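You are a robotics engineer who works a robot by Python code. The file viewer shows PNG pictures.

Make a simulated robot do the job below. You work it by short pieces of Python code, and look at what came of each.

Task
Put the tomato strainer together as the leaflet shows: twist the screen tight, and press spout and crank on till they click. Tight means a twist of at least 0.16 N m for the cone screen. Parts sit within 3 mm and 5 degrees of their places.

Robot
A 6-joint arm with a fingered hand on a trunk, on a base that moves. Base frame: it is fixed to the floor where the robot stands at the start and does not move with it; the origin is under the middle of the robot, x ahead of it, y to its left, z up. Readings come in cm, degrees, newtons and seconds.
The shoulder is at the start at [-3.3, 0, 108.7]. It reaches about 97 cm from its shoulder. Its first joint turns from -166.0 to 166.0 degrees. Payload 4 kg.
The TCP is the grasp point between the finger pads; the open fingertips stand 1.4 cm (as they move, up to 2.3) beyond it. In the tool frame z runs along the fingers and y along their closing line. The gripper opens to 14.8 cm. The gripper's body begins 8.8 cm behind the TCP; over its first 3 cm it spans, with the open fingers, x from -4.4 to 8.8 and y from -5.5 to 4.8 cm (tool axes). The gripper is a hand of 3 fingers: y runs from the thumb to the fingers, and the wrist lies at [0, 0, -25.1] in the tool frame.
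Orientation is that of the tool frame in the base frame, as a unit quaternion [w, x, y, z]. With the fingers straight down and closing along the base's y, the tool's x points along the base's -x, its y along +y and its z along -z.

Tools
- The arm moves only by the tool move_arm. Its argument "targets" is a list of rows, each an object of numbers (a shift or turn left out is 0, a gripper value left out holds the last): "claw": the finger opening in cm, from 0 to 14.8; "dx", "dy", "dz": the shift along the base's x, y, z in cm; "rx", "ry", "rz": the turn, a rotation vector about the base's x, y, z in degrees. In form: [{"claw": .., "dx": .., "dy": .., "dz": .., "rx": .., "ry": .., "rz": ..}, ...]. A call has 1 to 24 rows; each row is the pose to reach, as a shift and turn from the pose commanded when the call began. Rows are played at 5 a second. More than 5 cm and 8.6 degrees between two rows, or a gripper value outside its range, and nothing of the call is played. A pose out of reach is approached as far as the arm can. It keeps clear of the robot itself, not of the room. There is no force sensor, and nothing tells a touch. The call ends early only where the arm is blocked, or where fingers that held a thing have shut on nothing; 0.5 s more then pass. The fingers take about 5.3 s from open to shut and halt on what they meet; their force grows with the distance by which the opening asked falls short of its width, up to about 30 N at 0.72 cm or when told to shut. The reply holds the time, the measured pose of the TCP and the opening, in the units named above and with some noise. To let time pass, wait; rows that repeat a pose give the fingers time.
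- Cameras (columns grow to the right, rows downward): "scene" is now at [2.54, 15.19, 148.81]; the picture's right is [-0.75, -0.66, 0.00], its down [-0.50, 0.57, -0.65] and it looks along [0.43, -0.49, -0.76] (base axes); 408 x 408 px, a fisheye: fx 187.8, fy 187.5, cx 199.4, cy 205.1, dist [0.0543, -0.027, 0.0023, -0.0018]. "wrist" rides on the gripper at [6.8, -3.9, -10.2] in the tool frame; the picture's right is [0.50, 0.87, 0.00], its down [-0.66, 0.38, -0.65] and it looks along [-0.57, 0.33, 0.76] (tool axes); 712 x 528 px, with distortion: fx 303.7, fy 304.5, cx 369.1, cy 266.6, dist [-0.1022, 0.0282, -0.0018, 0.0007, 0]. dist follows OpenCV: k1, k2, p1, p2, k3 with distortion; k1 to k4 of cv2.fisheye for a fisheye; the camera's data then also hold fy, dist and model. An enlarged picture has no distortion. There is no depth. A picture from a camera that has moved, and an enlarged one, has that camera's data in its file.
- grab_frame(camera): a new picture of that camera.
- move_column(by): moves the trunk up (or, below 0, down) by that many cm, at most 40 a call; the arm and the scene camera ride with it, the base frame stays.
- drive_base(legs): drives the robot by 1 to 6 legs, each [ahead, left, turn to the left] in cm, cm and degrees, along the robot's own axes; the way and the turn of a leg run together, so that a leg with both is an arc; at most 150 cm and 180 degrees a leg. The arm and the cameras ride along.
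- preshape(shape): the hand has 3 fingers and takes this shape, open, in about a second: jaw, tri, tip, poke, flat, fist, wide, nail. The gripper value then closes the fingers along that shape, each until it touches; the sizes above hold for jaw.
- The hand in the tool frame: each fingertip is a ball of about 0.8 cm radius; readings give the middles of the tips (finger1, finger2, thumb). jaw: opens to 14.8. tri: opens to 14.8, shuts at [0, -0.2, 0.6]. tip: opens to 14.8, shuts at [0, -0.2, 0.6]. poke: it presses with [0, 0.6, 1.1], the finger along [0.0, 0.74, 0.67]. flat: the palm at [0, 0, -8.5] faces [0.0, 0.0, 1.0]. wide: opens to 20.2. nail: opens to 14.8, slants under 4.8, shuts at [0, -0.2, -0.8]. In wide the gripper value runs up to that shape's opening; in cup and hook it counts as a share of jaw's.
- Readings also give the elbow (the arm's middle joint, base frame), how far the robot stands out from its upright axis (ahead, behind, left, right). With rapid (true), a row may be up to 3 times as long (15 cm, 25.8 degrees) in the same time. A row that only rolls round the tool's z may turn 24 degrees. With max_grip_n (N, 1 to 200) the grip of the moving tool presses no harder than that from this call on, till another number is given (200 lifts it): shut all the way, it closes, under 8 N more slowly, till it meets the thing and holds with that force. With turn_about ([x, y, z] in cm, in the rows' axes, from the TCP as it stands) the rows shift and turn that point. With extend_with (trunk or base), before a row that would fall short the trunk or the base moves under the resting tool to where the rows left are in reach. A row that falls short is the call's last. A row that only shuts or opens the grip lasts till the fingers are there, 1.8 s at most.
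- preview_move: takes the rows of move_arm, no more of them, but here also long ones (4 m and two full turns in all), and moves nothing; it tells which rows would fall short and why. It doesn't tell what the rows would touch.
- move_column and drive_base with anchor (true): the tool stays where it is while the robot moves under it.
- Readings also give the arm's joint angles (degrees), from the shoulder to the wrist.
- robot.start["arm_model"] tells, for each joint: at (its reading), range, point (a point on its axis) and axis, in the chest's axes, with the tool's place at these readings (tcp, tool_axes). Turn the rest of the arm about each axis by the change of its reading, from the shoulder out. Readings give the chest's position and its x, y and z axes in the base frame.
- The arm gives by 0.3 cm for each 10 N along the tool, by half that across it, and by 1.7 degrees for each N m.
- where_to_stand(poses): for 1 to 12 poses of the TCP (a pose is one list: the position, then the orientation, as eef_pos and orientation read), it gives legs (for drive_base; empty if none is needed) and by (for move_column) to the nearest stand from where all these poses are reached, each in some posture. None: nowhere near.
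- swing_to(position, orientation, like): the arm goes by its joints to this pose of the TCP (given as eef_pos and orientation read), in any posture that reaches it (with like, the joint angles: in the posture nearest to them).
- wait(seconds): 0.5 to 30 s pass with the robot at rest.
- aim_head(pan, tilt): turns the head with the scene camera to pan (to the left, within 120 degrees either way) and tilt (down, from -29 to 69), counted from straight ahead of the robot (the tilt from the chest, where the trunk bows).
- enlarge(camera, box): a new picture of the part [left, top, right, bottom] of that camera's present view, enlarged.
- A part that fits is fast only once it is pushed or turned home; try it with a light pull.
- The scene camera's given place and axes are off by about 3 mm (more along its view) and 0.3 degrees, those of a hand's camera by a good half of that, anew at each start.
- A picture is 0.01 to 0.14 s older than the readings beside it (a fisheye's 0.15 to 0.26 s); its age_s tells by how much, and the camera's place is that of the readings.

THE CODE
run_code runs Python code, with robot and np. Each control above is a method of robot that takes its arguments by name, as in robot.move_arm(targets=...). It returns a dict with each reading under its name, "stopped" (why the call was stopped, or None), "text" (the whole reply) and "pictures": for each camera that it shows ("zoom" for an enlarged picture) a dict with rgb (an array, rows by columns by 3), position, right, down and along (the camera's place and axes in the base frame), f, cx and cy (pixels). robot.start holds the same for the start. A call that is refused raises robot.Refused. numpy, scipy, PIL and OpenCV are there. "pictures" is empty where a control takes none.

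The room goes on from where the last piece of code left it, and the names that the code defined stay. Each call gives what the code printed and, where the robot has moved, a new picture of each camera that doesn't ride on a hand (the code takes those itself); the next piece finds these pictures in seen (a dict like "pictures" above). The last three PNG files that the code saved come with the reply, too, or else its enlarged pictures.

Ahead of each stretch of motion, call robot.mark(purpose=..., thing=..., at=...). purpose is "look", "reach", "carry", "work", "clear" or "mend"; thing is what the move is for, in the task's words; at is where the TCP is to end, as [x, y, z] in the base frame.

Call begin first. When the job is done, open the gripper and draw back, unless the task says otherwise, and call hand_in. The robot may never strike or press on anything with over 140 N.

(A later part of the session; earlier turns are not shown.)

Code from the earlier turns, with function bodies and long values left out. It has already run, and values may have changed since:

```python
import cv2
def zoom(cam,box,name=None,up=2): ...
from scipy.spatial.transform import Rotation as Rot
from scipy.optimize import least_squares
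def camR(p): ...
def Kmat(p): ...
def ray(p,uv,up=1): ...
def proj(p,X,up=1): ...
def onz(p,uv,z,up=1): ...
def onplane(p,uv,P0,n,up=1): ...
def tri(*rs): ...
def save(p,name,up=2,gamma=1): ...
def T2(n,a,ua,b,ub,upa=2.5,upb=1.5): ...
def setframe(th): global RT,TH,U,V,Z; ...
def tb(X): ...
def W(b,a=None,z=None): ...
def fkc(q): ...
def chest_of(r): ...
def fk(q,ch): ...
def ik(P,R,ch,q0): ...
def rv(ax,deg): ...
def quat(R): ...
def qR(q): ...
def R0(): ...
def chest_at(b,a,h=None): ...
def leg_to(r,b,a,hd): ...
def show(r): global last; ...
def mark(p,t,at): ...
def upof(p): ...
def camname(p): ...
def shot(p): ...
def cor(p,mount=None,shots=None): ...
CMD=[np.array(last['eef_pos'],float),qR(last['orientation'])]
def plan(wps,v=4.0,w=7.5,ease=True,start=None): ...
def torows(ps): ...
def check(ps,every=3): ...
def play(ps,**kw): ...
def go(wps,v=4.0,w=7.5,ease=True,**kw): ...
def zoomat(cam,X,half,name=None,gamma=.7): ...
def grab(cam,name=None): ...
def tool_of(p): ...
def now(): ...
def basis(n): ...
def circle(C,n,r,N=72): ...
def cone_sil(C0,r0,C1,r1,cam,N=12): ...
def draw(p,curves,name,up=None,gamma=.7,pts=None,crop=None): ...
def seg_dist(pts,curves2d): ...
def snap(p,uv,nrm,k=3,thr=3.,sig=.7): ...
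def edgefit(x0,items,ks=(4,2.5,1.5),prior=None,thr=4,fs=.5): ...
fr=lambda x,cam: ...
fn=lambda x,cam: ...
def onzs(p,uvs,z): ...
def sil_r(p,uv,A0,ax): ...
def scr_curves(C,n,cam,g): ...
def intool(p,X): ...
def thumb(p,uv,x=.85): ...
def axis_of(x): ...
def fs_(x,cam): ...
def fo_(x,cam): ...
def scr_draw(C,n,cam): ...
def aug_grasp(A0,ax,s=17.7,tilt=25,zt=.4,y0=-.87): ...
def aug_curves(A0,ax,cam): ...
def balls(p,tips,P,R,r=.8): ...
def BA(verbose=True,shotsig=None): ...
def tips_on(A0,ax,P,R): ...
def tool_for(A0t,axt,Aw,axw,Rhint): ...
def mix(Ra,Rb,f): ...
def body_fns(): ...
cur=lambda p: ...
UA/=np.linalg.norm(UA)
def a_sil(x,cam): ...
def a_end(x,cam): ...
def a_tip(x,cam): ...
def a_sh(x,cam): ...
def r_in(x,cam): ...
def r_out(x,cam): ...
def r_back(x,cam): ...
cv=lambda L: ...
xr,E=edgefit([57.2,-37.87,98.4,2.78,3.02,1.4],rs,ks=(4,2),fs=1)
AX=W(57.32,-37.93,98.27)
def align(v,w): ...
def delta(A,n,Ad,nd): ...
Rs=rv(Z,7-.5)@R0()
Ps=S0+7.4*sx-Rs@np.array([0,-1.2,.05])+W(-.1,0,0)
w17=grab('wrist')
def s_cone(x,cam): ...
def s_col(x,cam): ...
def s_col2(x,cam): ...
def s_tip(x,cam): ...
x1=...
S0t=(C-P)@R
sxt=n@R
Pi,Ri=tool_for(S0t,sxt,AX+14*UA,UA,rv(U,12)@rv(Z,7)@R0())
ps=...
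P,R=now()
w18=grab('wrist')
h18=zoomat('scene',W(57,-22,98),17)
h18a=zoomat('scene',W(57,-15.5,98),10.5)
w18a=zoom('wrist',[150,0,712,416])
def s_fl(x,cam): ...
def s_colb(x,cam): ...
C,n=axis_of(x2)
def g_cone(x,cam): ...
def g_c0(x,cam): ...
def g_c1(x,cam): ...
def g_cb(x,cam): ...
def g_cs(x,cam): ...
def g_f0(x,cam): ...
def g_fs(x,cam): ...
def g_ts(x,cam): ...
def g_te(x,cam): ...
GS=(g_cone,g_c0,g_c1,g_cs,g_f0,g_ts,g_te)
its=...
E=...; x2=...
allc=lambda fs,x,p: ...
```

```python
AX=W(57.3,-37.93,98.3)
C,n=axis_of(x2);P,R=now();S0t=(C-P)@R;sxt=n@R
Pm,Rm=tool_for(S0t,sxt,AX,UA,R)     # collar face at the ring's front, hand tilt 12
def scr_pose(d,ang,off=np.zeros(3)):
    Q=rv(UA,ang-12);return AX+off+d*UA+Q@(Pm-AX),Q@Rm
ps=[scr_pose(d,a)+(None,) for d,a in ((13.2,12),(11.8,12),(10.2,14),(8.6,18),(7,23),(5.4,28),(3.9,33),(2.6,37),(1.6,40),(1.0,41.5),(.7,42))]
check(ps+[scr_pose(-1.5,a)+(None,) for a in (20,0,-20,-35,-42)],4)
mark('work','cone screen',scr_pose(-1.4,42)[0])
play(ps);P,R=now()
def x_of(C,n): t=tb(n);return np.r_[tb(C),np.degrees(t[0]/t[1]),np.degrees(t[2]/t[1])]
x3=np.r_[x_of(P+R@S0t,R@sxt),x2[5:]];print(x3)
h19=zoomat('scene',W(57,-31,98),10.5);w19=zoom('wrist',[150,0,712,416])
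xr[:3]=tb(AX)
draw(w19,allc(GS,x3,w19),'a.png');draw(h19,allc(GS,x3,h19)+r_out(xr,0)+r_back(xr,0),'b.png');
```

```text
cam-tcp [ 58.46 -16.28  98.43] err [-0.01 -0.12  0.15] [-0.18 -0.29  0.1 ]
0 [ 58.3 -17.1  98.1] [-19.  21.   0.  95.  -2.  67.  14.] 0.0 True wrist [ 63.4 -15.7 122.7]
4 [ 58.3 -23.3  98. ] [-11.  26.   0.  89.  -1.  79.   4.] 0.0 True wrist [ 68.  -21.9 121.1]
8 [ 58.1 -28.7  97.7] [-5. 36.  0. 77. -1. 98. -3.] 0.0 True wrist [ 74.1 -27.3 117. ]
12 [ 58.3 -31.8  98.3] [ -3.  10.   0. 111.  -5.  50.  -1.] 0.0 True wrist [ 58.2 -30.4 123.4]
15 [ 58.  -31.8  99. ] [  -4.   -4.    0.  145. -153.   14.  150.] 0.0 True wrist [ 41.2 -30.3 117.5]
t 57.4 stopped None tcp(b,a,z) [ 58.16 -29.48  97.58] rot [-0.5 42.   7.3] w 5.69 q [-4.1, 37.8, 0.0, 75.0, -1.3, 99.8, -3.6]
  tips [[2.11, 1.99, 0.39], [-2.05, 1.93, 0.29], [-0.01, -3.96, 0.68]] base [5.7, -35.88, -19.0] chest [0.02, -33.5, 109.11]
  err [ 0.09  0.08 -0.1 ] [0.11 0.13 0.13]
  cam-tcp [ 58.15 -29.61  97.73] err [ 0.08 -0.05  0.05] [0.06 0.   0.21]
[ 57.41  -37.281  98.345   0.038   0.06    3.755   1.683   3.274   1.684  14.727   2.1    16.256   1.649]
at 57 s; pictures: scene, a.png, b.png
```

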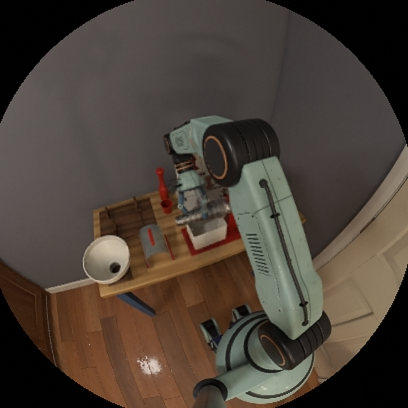

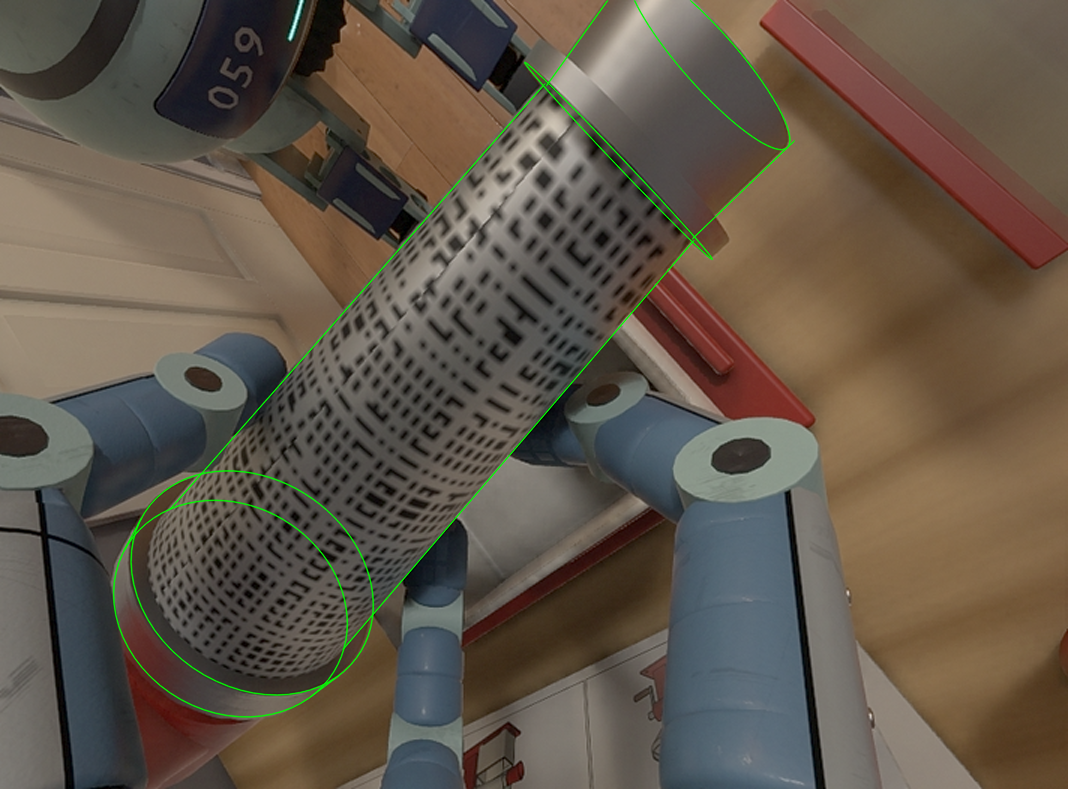

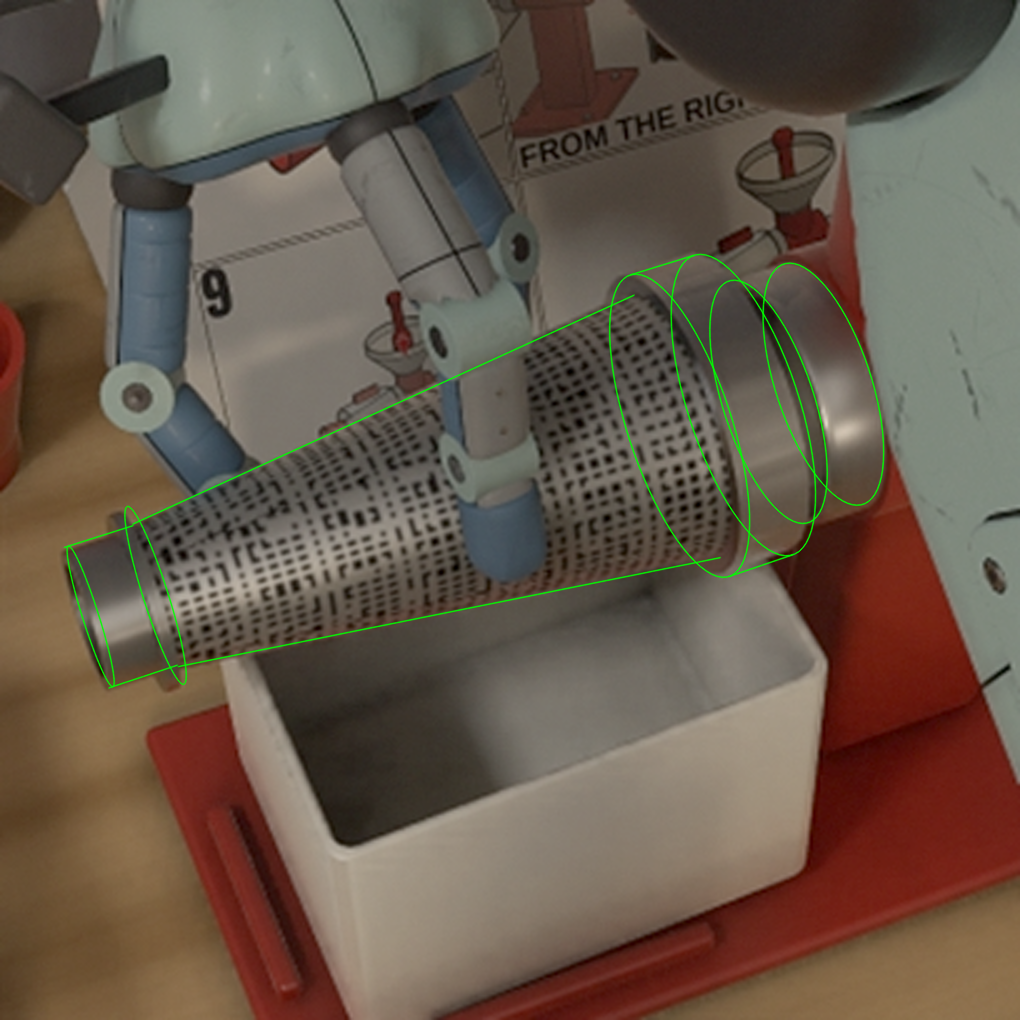

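```python
OFF=W(-.08,0,-.04)
def scr_state(tag=None):
    P,R=now();C=P+R@S0t;print('  collar depth',round((C-AX)@UA,2),x_of(C,R@sxt).round(2))
    if tag:
        x3=np.r_[x_of(C,R@sxt),x2[5:]];h=zoomat('scene',W(57,-33,98),10.5);w=zoom('wrist',[150,0,712,416])
        draw(w,allc((g_f0,g_te,g_c0),x3,w),'a.png');draw(h,allc((g_f0,g_te,g_c0),x3,h),'b.png');return h,w
play([scr_pose(d,42,OFF)+(None,) for d in (.4,.1,-.15,-.4,-.6)]);h20,w20=scr_state(1)
```

```text
t 58.9 stopped None tcp(b,a,z) [ 58.17 -30.79  97.67] rot [-0.5 41.8  7.5] w 5.71 q [-2.8, 37.6, 0.0, 75.4, -1.9, 99.6, -5.0]
  tips [[2.19, 1.95, 0.27], [-2.04, 2.11, 0.27], [-0.07, -4.05, 0.56]] base [5.7, -35.88, -19.0] chest [0.03, -33.48, 109.11]
  err [0.18 0.07 0.03] [ 0.2  -0.01  0.27]
  cam-tcp [ 58.   -30.9   97.68] err [ 0.02 -0.04  0.04] [0.21 0.07 0.27]
  collar depth -0.64 [ 57.27 -38.57  98.27  -0.02   0.21]
at 59 s; pictures: scene, a.png, b.png
```

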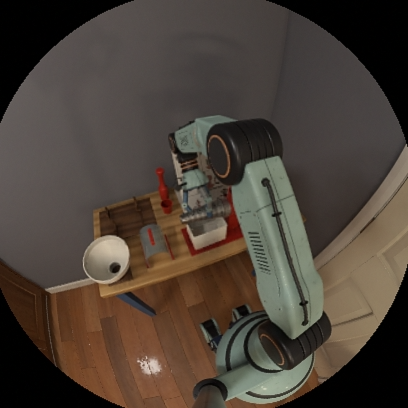

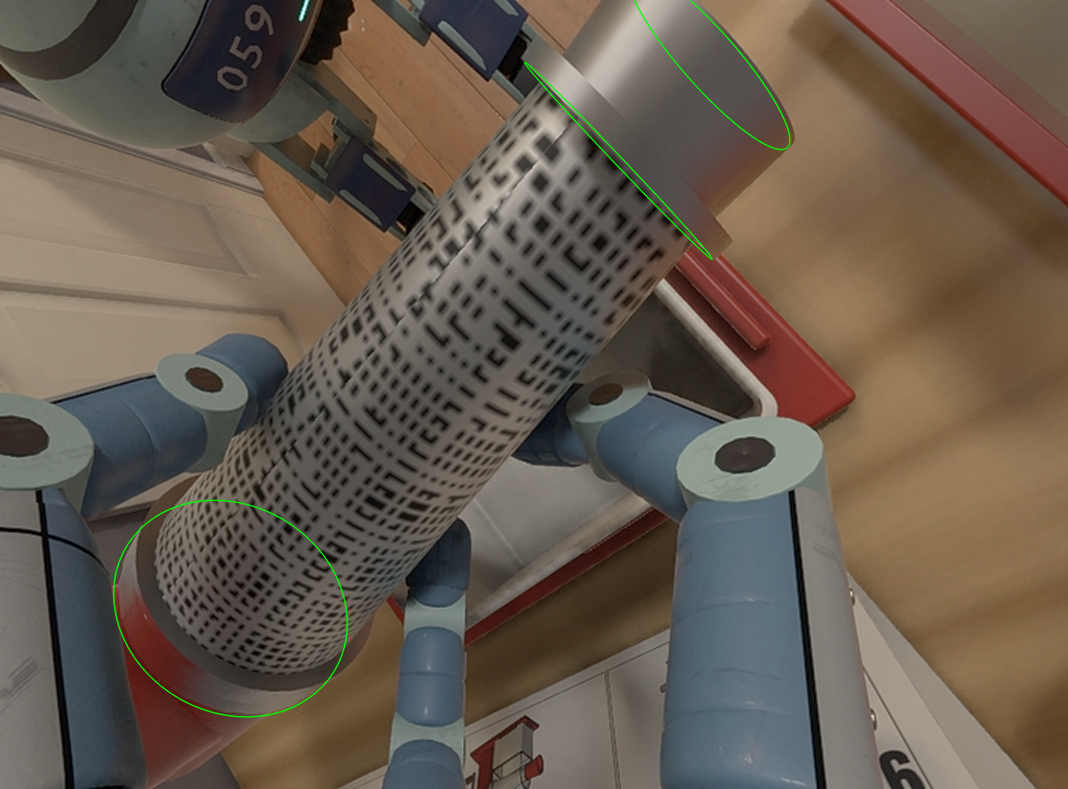

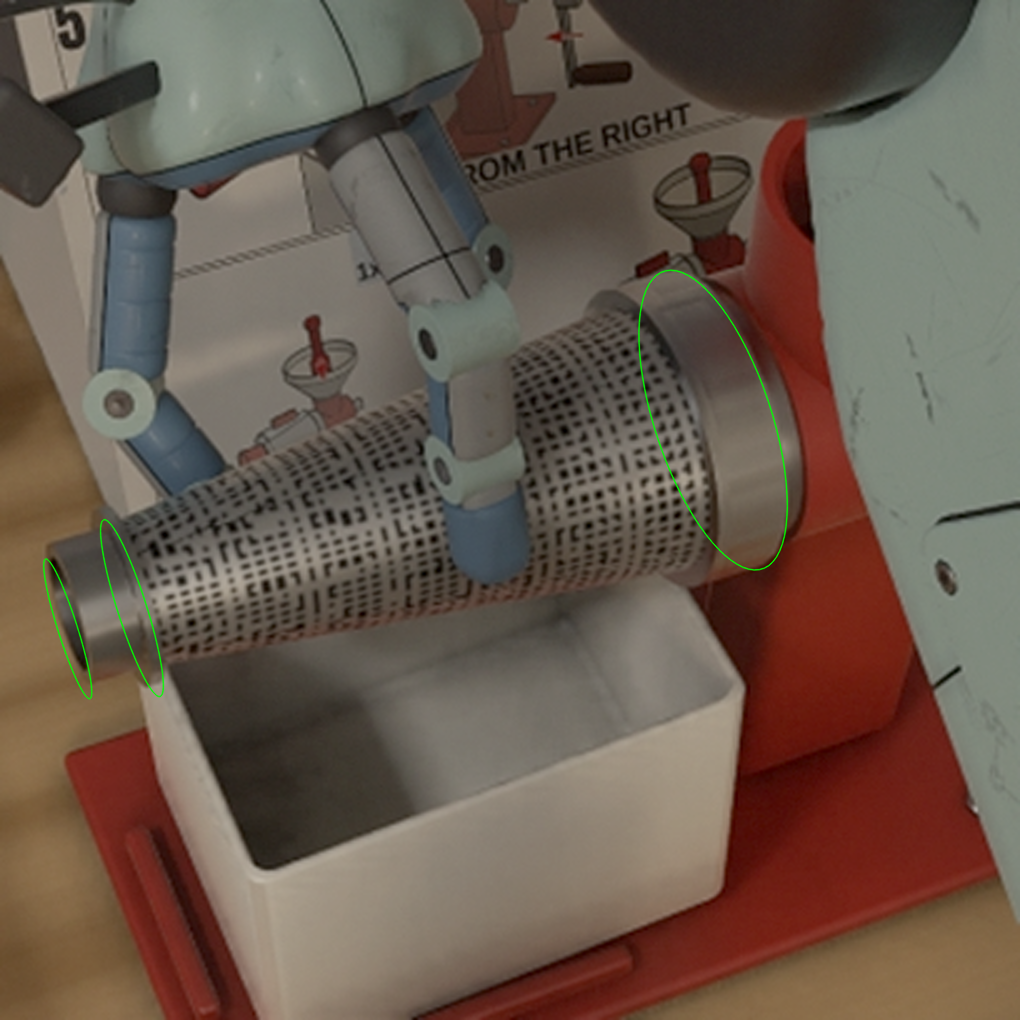

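```python
def rot_axis_pts(p,C,n,uvs):
    """back-project pixels onto the cone"""
    q=cor(p);out=[];k=(x2[8]-x2[7])/(x2[9]-x2[6])
    for uv in uvs:
        o,d=ray(q,uv);o=o-C;oa,da=o@n,d@n;op,dp=o-oa*n,d-da*n;r0=x2[7]+k*(oa-x2[6]);r1=k*da
        a_=dp@dp-r1*r1;b_=2*(op@dp-r0*r1);c_=op@op-r0*r0;D=b_*b_-4*a_*c_
        if D<=0: out.append([np.nan]*3);continue
        t=(-b_-np.sqrt(D))/(2*a_);X=o+t*d;nr=X-(X@n)*n;nr/=np.linalg.norm(nr)
        out.append(C+X if (2<X@n<14.5 and -nr@d>.3) else [np.nan]*3)
    return np.array(out)
def track(pa,pb,Ct,nt):
    """motion of the screen in the tool frame between two like wrist pictures"""
    ga,gb=[cv2.createCLAHE(3,(12,12)).apply(cv2.cvtColor(p['rgb'],cv2.COLOR_RGB2GRAY)) for p in (pa,pb)]
    hp=lambda g:np.clip(128+(g.astype(float)/(cv2.GaussianBlur(g.astype(float),(0,0),6)+8)-1)*120,0,255).astype(np.uint8)
    ga,gb=hp(ga),hp(gb)
    f0=cv2.goodFeaturesToTrack(ga,900,.03,6).reshape(-1,2);P,R=tool_of(pa);C,n=P+R@Ct,R@nt
    X=rot_axis_pts(pa,C,n,f0);ok=~np.isnan(X[:,0]);f0,X=f0[ok],X[ok]
    f1,st,er=cv2.calcOpticalFlowPyrLK(ga,gb,f0,None,winSize=(27,27),maxLevel=2);ok=st.ravel()==1;q=cor(pa);M=C+7.5*n
    def f(x): return (proj(q,(X[ok]-M)@Rot.from_rotvec(R@np.radians(x[3:])).as_matrix().T+M+R@x[:3])-f1[ok]).ravel()
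    s=least_squares(f,np.zeros(6),loss='cauchy',f_scale=.7);D=Rot.from_rotvec(np.radians(s.x[3:])).as_matrix();Mt=Ct+7.5*nt
    print('  in-hand change',s.x.round(2),'roll',round(s.x[3:]@nt,2),'n',ok.sum(),'inl',np.mean(abs(s.fun)<1).round(2))
    return D@(Ct-Mt)+Mt+s.x[:3],D@nt
Ct,nt=track(w18a,w19,S0t,sxt)
Ct,nt=track(w19,w20,Ct,nt);P,R=now();x3=np.r_[x_of(P+R@Ct,R@nt),x2[5:]];print(x3[:5])
draw(h20,allc(GS,x3,h20)+r_back(xr,0),'b.png');
```

```text
in-hand change [ 0.    0.01  0.    0.08 -0.65  0.01] roll 0.0 n 566 inl 1.0
  in-hand change [ 0.02  0.03  0.   -0.12  1.8  -0.89] roll 0.13 n 573 inl 1.0
  cam-tcp [ 58.   -30.9   97.68] err [ 0.02 -0.04  0.04] [0.21 0.07 0.27]
[ 57.285 -38.543  98.049   0.092   1.653]
at 59 s; pictures: b.png
```

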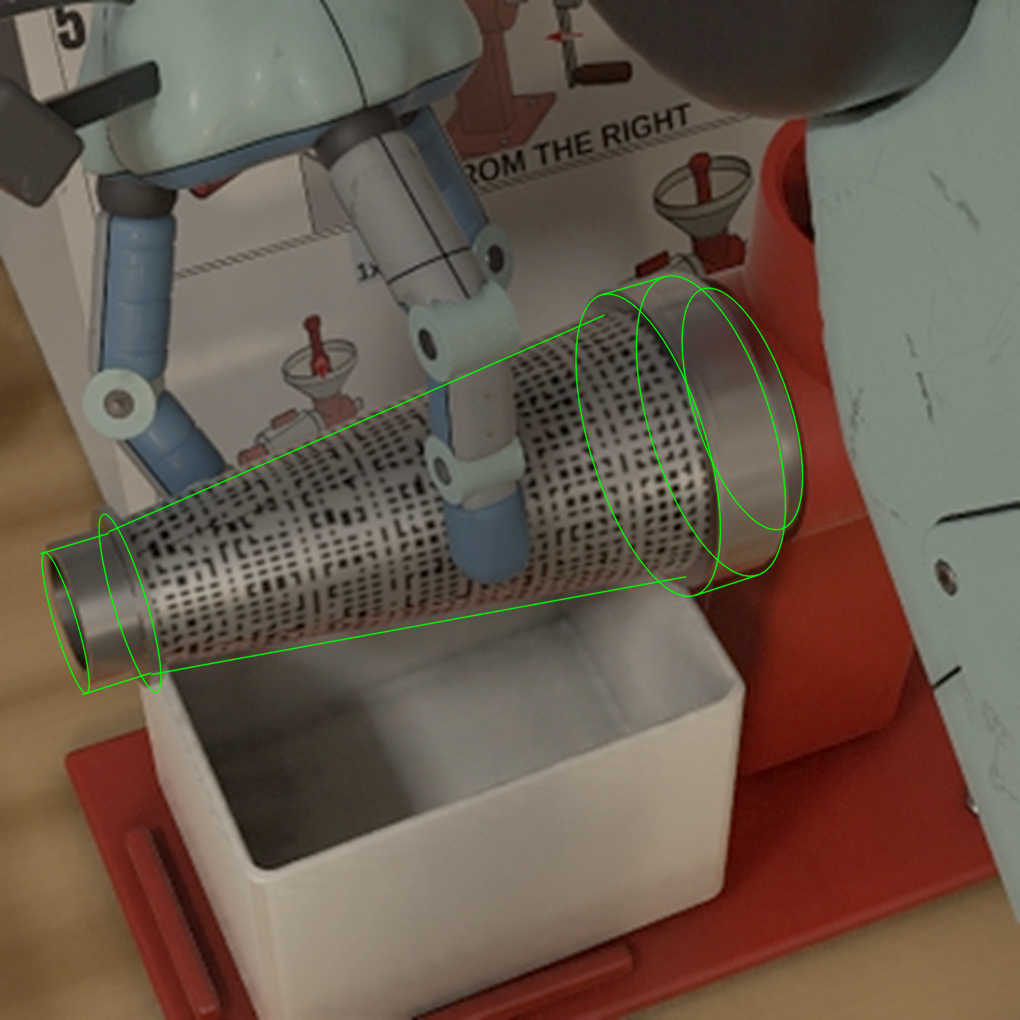

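```python
def scr_look(prev,Ct,nt,scene=True):
    w=zoom('wrist',[150,0,712,416]);Ct,nt=track(prev,w,Ct,nt);P,R=now();x3=np.r_[x_of(P+R@Ct,R@nt),x2[5:]];print('  screen',x3[:5].round(2),'depth',round((P+R@Ct-AX)@UA,2))
    draw(w,allc((g_f0,g_te,g_c0),x3,w),'a.png')
    if scene:
        global hl
        hl=zoomat('scene',W(57,-33,98),10.5);draw(hl,allc((g_f0,g_te,g_c0),x3,hl),'b.png')
    return w,Ct,nt
w21,Ct,nt=scr_look(w20,Ct,nt);print(w20['age_s'],h20['age_s'],w21['age_s'],hl['age_s'],w20['position'],w21['position'],h20['position'],hl['position'],h19['position'])
```

```text
in-hand change [-0. -0. -0.  0.  0. -0.] roll 0.0 n 554 inl 1.0
  cam-tcp [ 58.   -30.9   97.68] err [ 0.02 -0.04  0.04] [0.21 0.07 0.27]
  screen [ 57.29 -38.54  98.05   0.09   1.65] depth -0.61
0.116 0.173 0.116 0.173 [ 50.32 -42.24 108.16] [ 50.32 -42.24 108.16] [ 16.15 -19.93 148.75] [ 16.15 -19.93 148.75] [ 16.13 -19.95 148.76]
at 59 s; pictures: a.png, b.png
```

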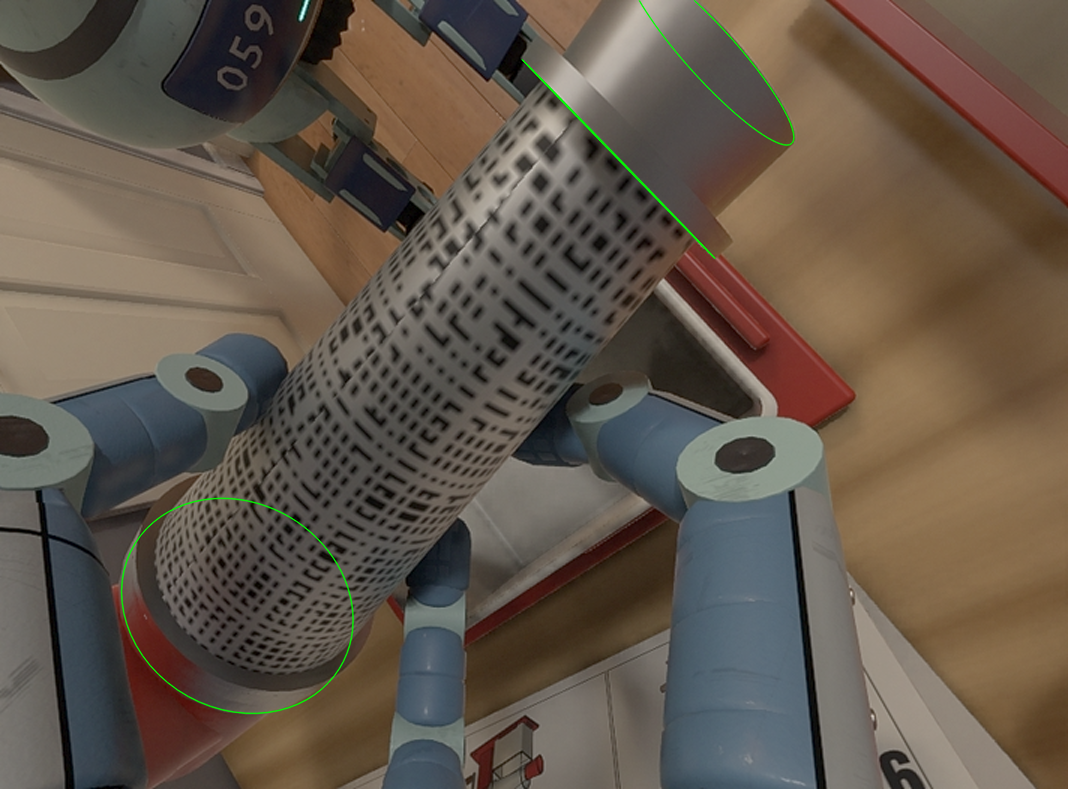

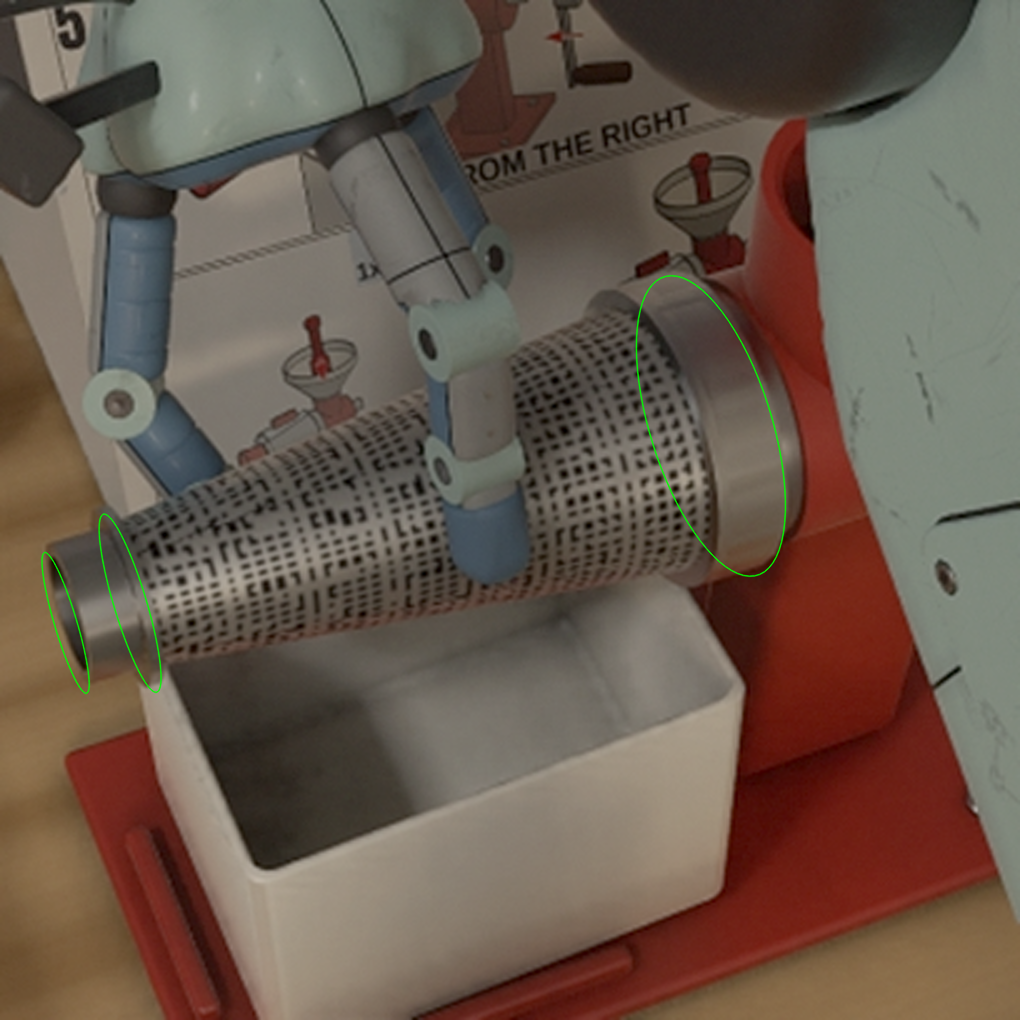

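```python
# re-anchor on the commanded pose: the collar is on the axis at depth -0.6
Q=Rot.from_rotvec(-np.radians(1.9*V-.54*Z)).as_matrix();Cc=AX-.6*UA
PA,RA=Cc+Q@(CMD[0]-Cc),Q@CMD[1]
def scr_pose(d,ang,off=np.zeros(3)):
    Q=rv(UA,ang-42);return Cc+off+(d+.6)*UA+Q@(PA-Cc),Q@RA
play([scr_pose(d,42)+(None,) for d in (-.65,-.85,-1.05)])
def scr_look(prev,Ct,nt):
    global hl
    w=zoom('wrist',[150,0,712,416]);Ct,nt=track(prev,w,Ct,nt);now()
    hl=zoomat('scene',W(57,-33,98),10.5);xx=np.r_[x_of(AX-1.47*UA,UA),x2[5:]];draw(hl,allc((g_f0,g_te,g_c0),xx,hl),'b.png');save(w,'a.png',1.5,.7)
    return w,Ct,nt
w22,Ct,nt=scr_look(w21,Ct,nt);h22=hl
```

```text
t 60.0 stopped None tcp(b,a,z) [ 58.01 -31.24  97.46] rot [-2.6 42.   7.2] w 5.61 q [-3.2, 37.7, 0.0, 75.7, -3.6, 99.2, -3.9]
  tips [[2.16, 2.1, 0.43], [-2.21, 2.03, 0.43], [-0.07, -4.05, 0.56]] base [5.7, -35.87, -19.0] chest [0.05, -33.45, 109.11]
  err [0.1  0.09 0.07] [0.14 0.05 0.21]
  in-hand change [-0.05  0.07 -0.03  0.75  0.93 -0.04] roll 0.84 n 554 inl 1.0
  cam-tcp [ 58.16 -31.34  97.55] err [ 0.25 -0.01  0.16] [ 0.03 -0.07  0.15]
at 60 s; pictures: scene, b.png, a.png
```

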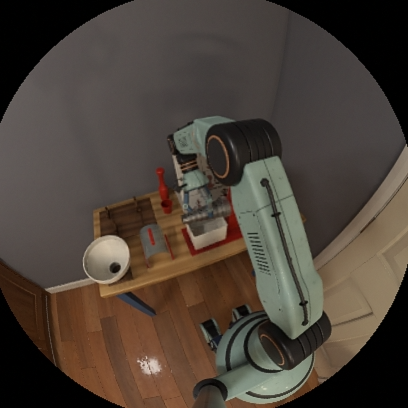

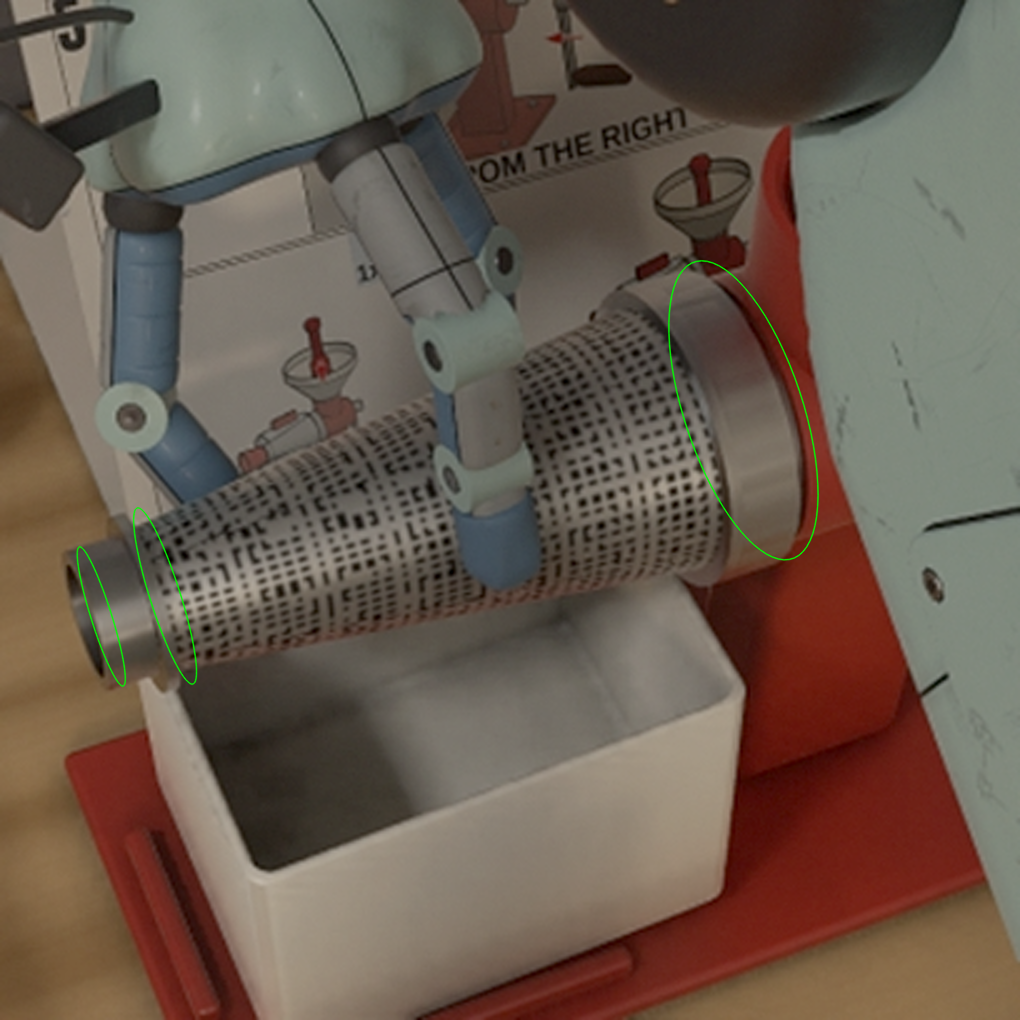

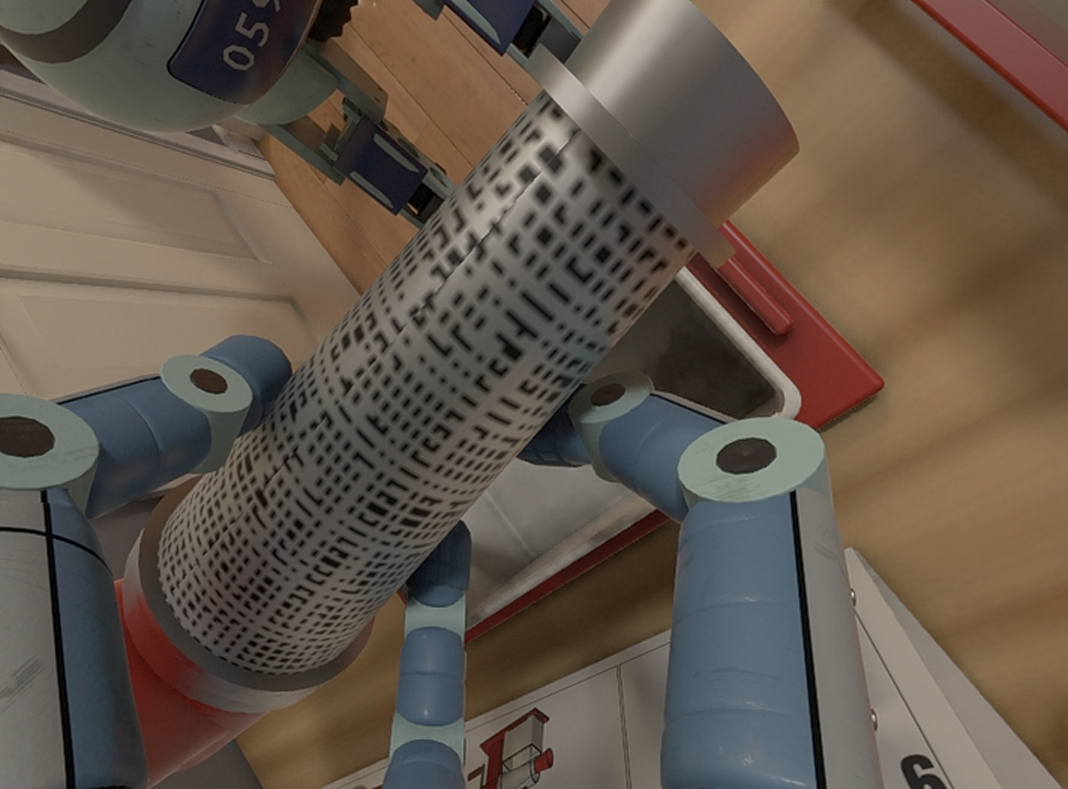

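```python
play([scr_pose(d,42)+(None,) for d in (-1.25,-1.45,-1.65)])
w23,Ct,nt=scr_look(w22,Ct,nt);h23=hl
```

```text
t 61.1 stopped None tcp(b,a,z) [ 57.94 -31.41  97.43] rot [-2.6 42.   6.9] w 5.61 q [-2.8, 37.6, 0.0, 75.8, -3.6, 99.2, -4.1]
  tips [[2.35, 2.08, 0.46], [-1.99, 2.16, 0.39], [-0.07, -4.05, 0.56]] base [5.7, -35.87, -19.0] chest [0.11, -33.38, 109.15]
  err [0.03 0.52 0.04] [ 0.03  0.02 -0.09]
  in-hand change [ 0.2   0.05 -0.04 -0.04 -0.08 -0.15] roll -0.04 n 551 inl 0.75
  cam-tcp [ 58.09 -31.43  97.54] err [0.18 0.5  0.15] [-0.1   0.02  0.09]
at 61 s; pictures: scene, b.png, a.png
```

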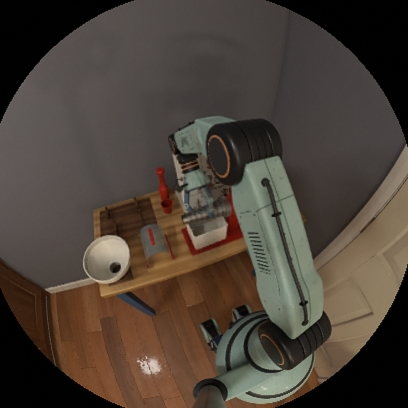

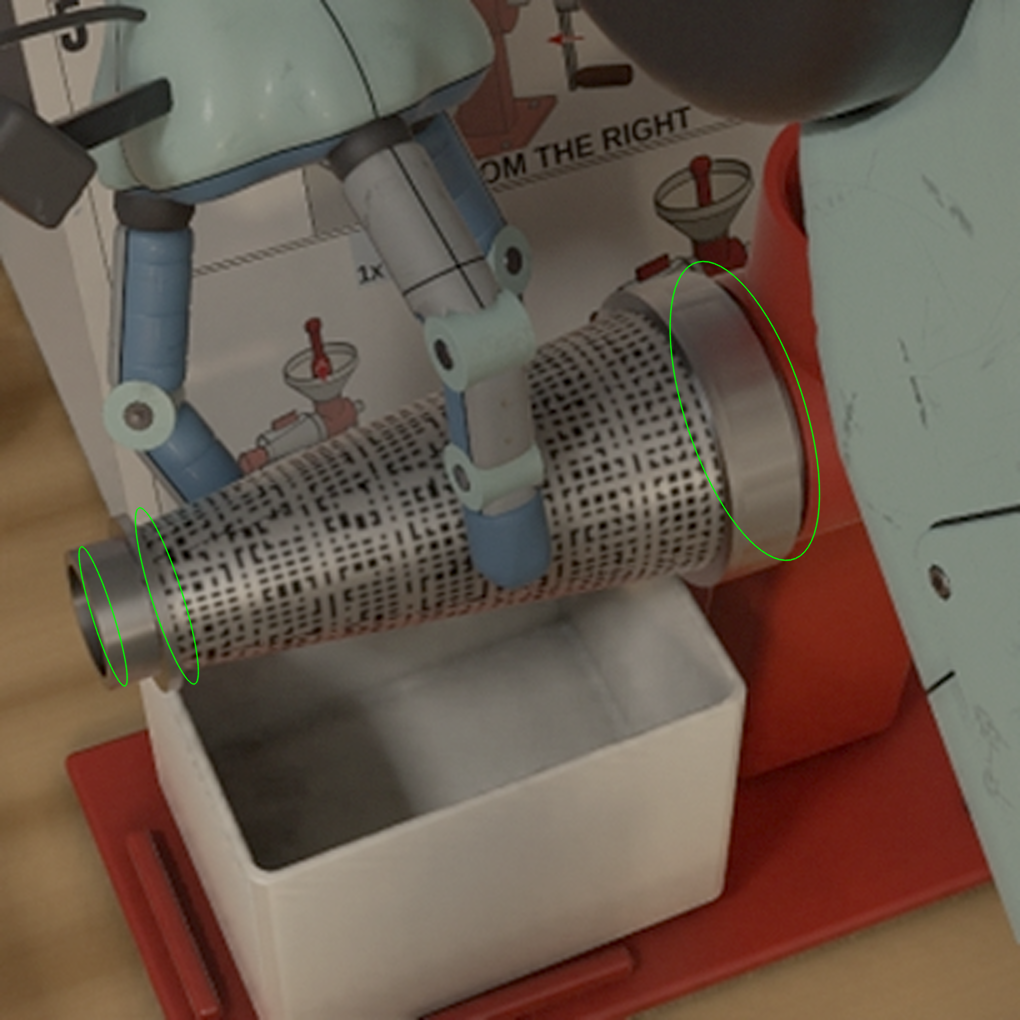

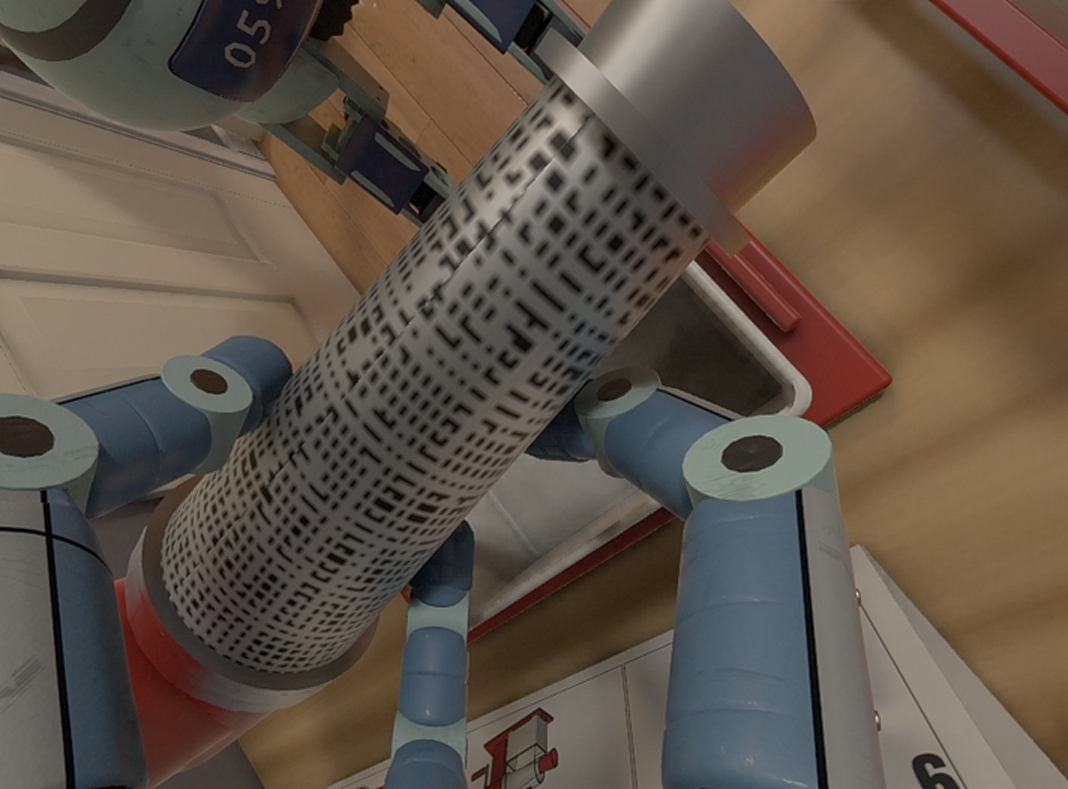

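```python
mark('work','cone screen',scr_pose(-1.5,-20)[0])
play([scr_pose(-1.45,a)+(None,) for a in (39,34,28,22,17,14)])
w24,Ct,nt=scr_look(w23,Ct,nt);h24=hl
```

```text
t 62.8 stopped None tcp(b,a,z) [ 58.27 -31.48  97.83] rot [-4.3 14.   5.9] w 5.72 q [-3.5, 18.8, 0.0, 99.3, -5.3, 66.8, -0.2]
  tips [[2.24, 2.13, 0.32], [-2.24, 2.21, 0.4], [-0.07, -4.05, 0.56]] base [5.7, -35.88, -19.0] chest [-0.02, -33.47, 109.29]
  err [-0.    0.25  0.06] [-0.09 -0.01  0.01]
  in-hand change [ 0.02 -0.05 -0.    0.26 -0.17 -0.01] roll 0.24 n 564 inl 1.0
  cam-tcp [ 58.41 -31.56  97.91] err [0.14 0.17 0.15] [-0.17  0.03 -0.01]
at 63 s; pictures: scene, b.png, a.png
```

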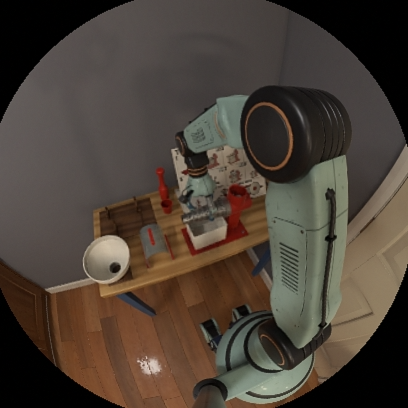

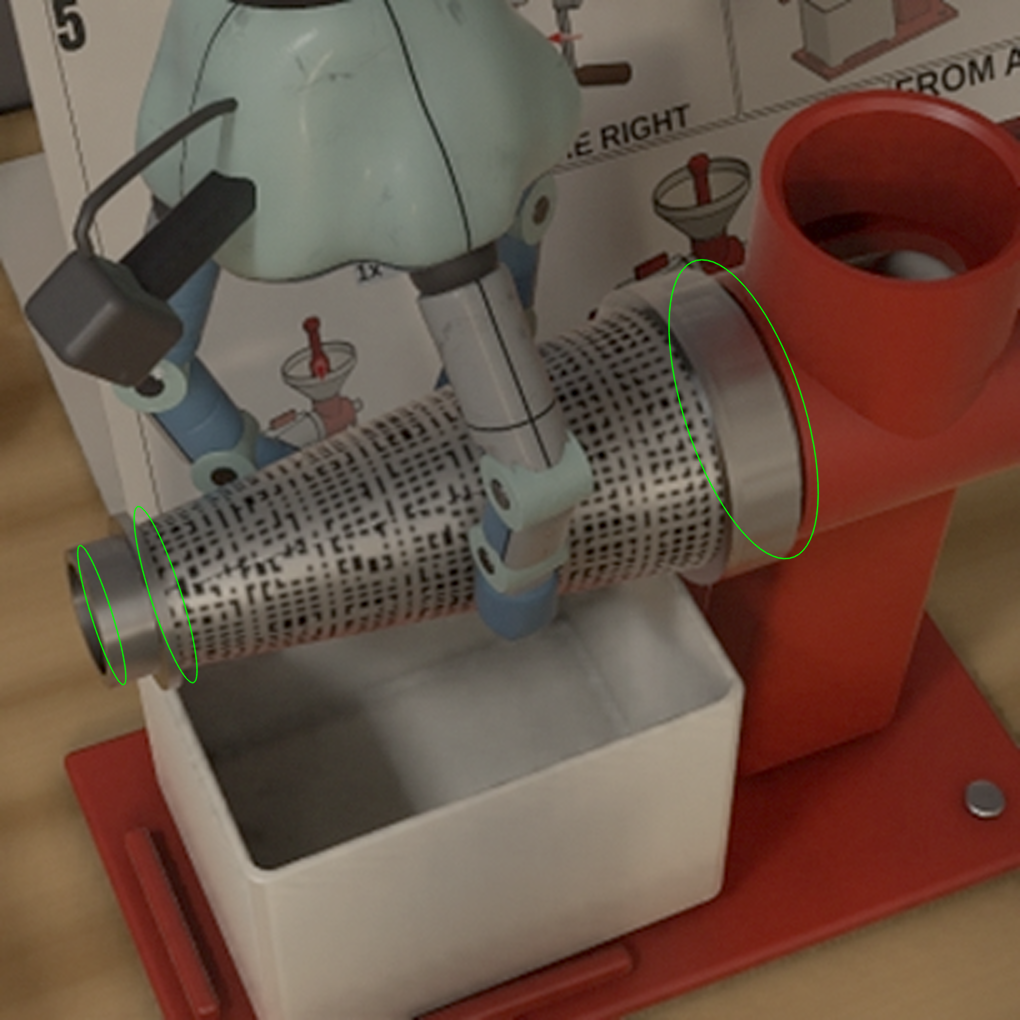

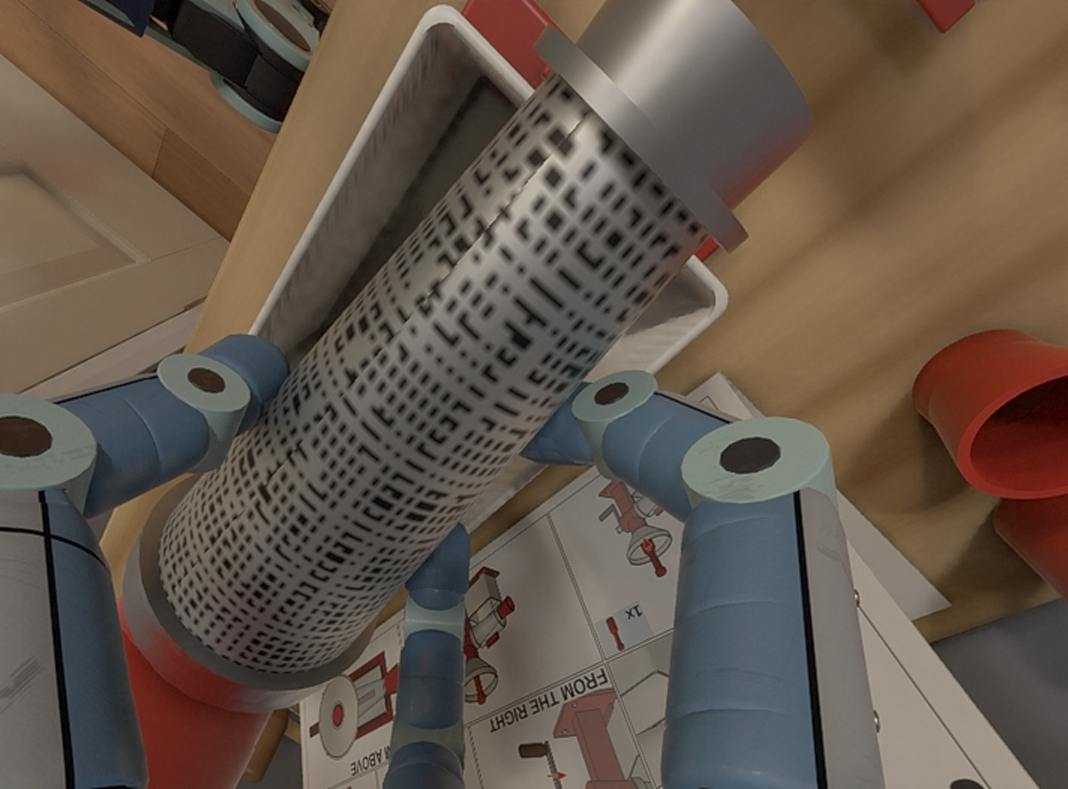

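```python
ps=[scr_pose(-1.48,a)+(None,) for a in (11,6,0,-6,-12,-17,-20)];check(ps,3)
play(ps)
w25,Ct,nt=scr_look(w24,Ct,nt);h25=hl
def collar_depth(h):
    f=lambda x,cam:[circle(AX+W(x[1]*.82,0,x[1]*.57)+x[0]*UA,UA,3.755),circle(AX+W(x[1]*.82,0,x[1]*.57)+(x[0]+1.683)*UA,UA,3.755)][:1]
    c=proj(cor(h),AX-1.05*UA,2.5)[0]
    return edgefit([-1.1,0],[(h,f,lambda u,v:(u-c[0])-.33*(v-c[1])>25)],ks=(3,2))[0]
for h in (h22,h23,h24,h25): collar_depth(h)
```

```text
0 [ 58.3 -31.8  97.8] [ -3.  17.   0. 102.  -6.  63.  -0.] 0.0 True wrist [ 63.  -29.6 122.4]
3 [ 58.4 -31.8  98.1] [ -4.   7.   0. 116.  -9.  42.   4.] 0.0 True wrist [ 55.7 -29.6 123. ]
6 [ 58.4 -31.8  98.4] [ -4.   1.   0. 128. -18.  23.  15.] 0.0 True wrist [ 49.8 -29.5 121.9]
t 64.7 stopped None tcp(b,a,z) [ 58.31 -31.64  98.39] rot [ -6.  -20.    4.7] w 5.68 q [-4.8, 0.8, 0.0, 128.0, -18.8, 23.2, 15.6]
  tips [[2.23, 2.09, 0.45], [-2.24, 2.21, 0.4], [-0.04, -4.14, 0.63]] base [5.7, -35.88, -19.0] chest [-0.04, -33.49, 109.29]
  err [-0.09  0.12  0.  ] [-0.07 -0.04  0.21]
  in-hand change [-0.   -0.11  0.01  0.52  0.18  0.04] roll 0.52 n 549 inl 0.99
  cam-tcp [ 58.25 -31.53  98.43] err [-0.16  0.24  0.04] [-0.14 -0.22  0.15]
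fit [-1.001 -0.035] [(25, 0.15)]
fit [-1.002 -0.033] [(25, 0.18)]
fit [-1.026 -0.021] [(25, 0.33)]
fit [-1.137 -0.022] [(28, 0.05)]
at 65 s; pictures: scene, b.png, a.png
```

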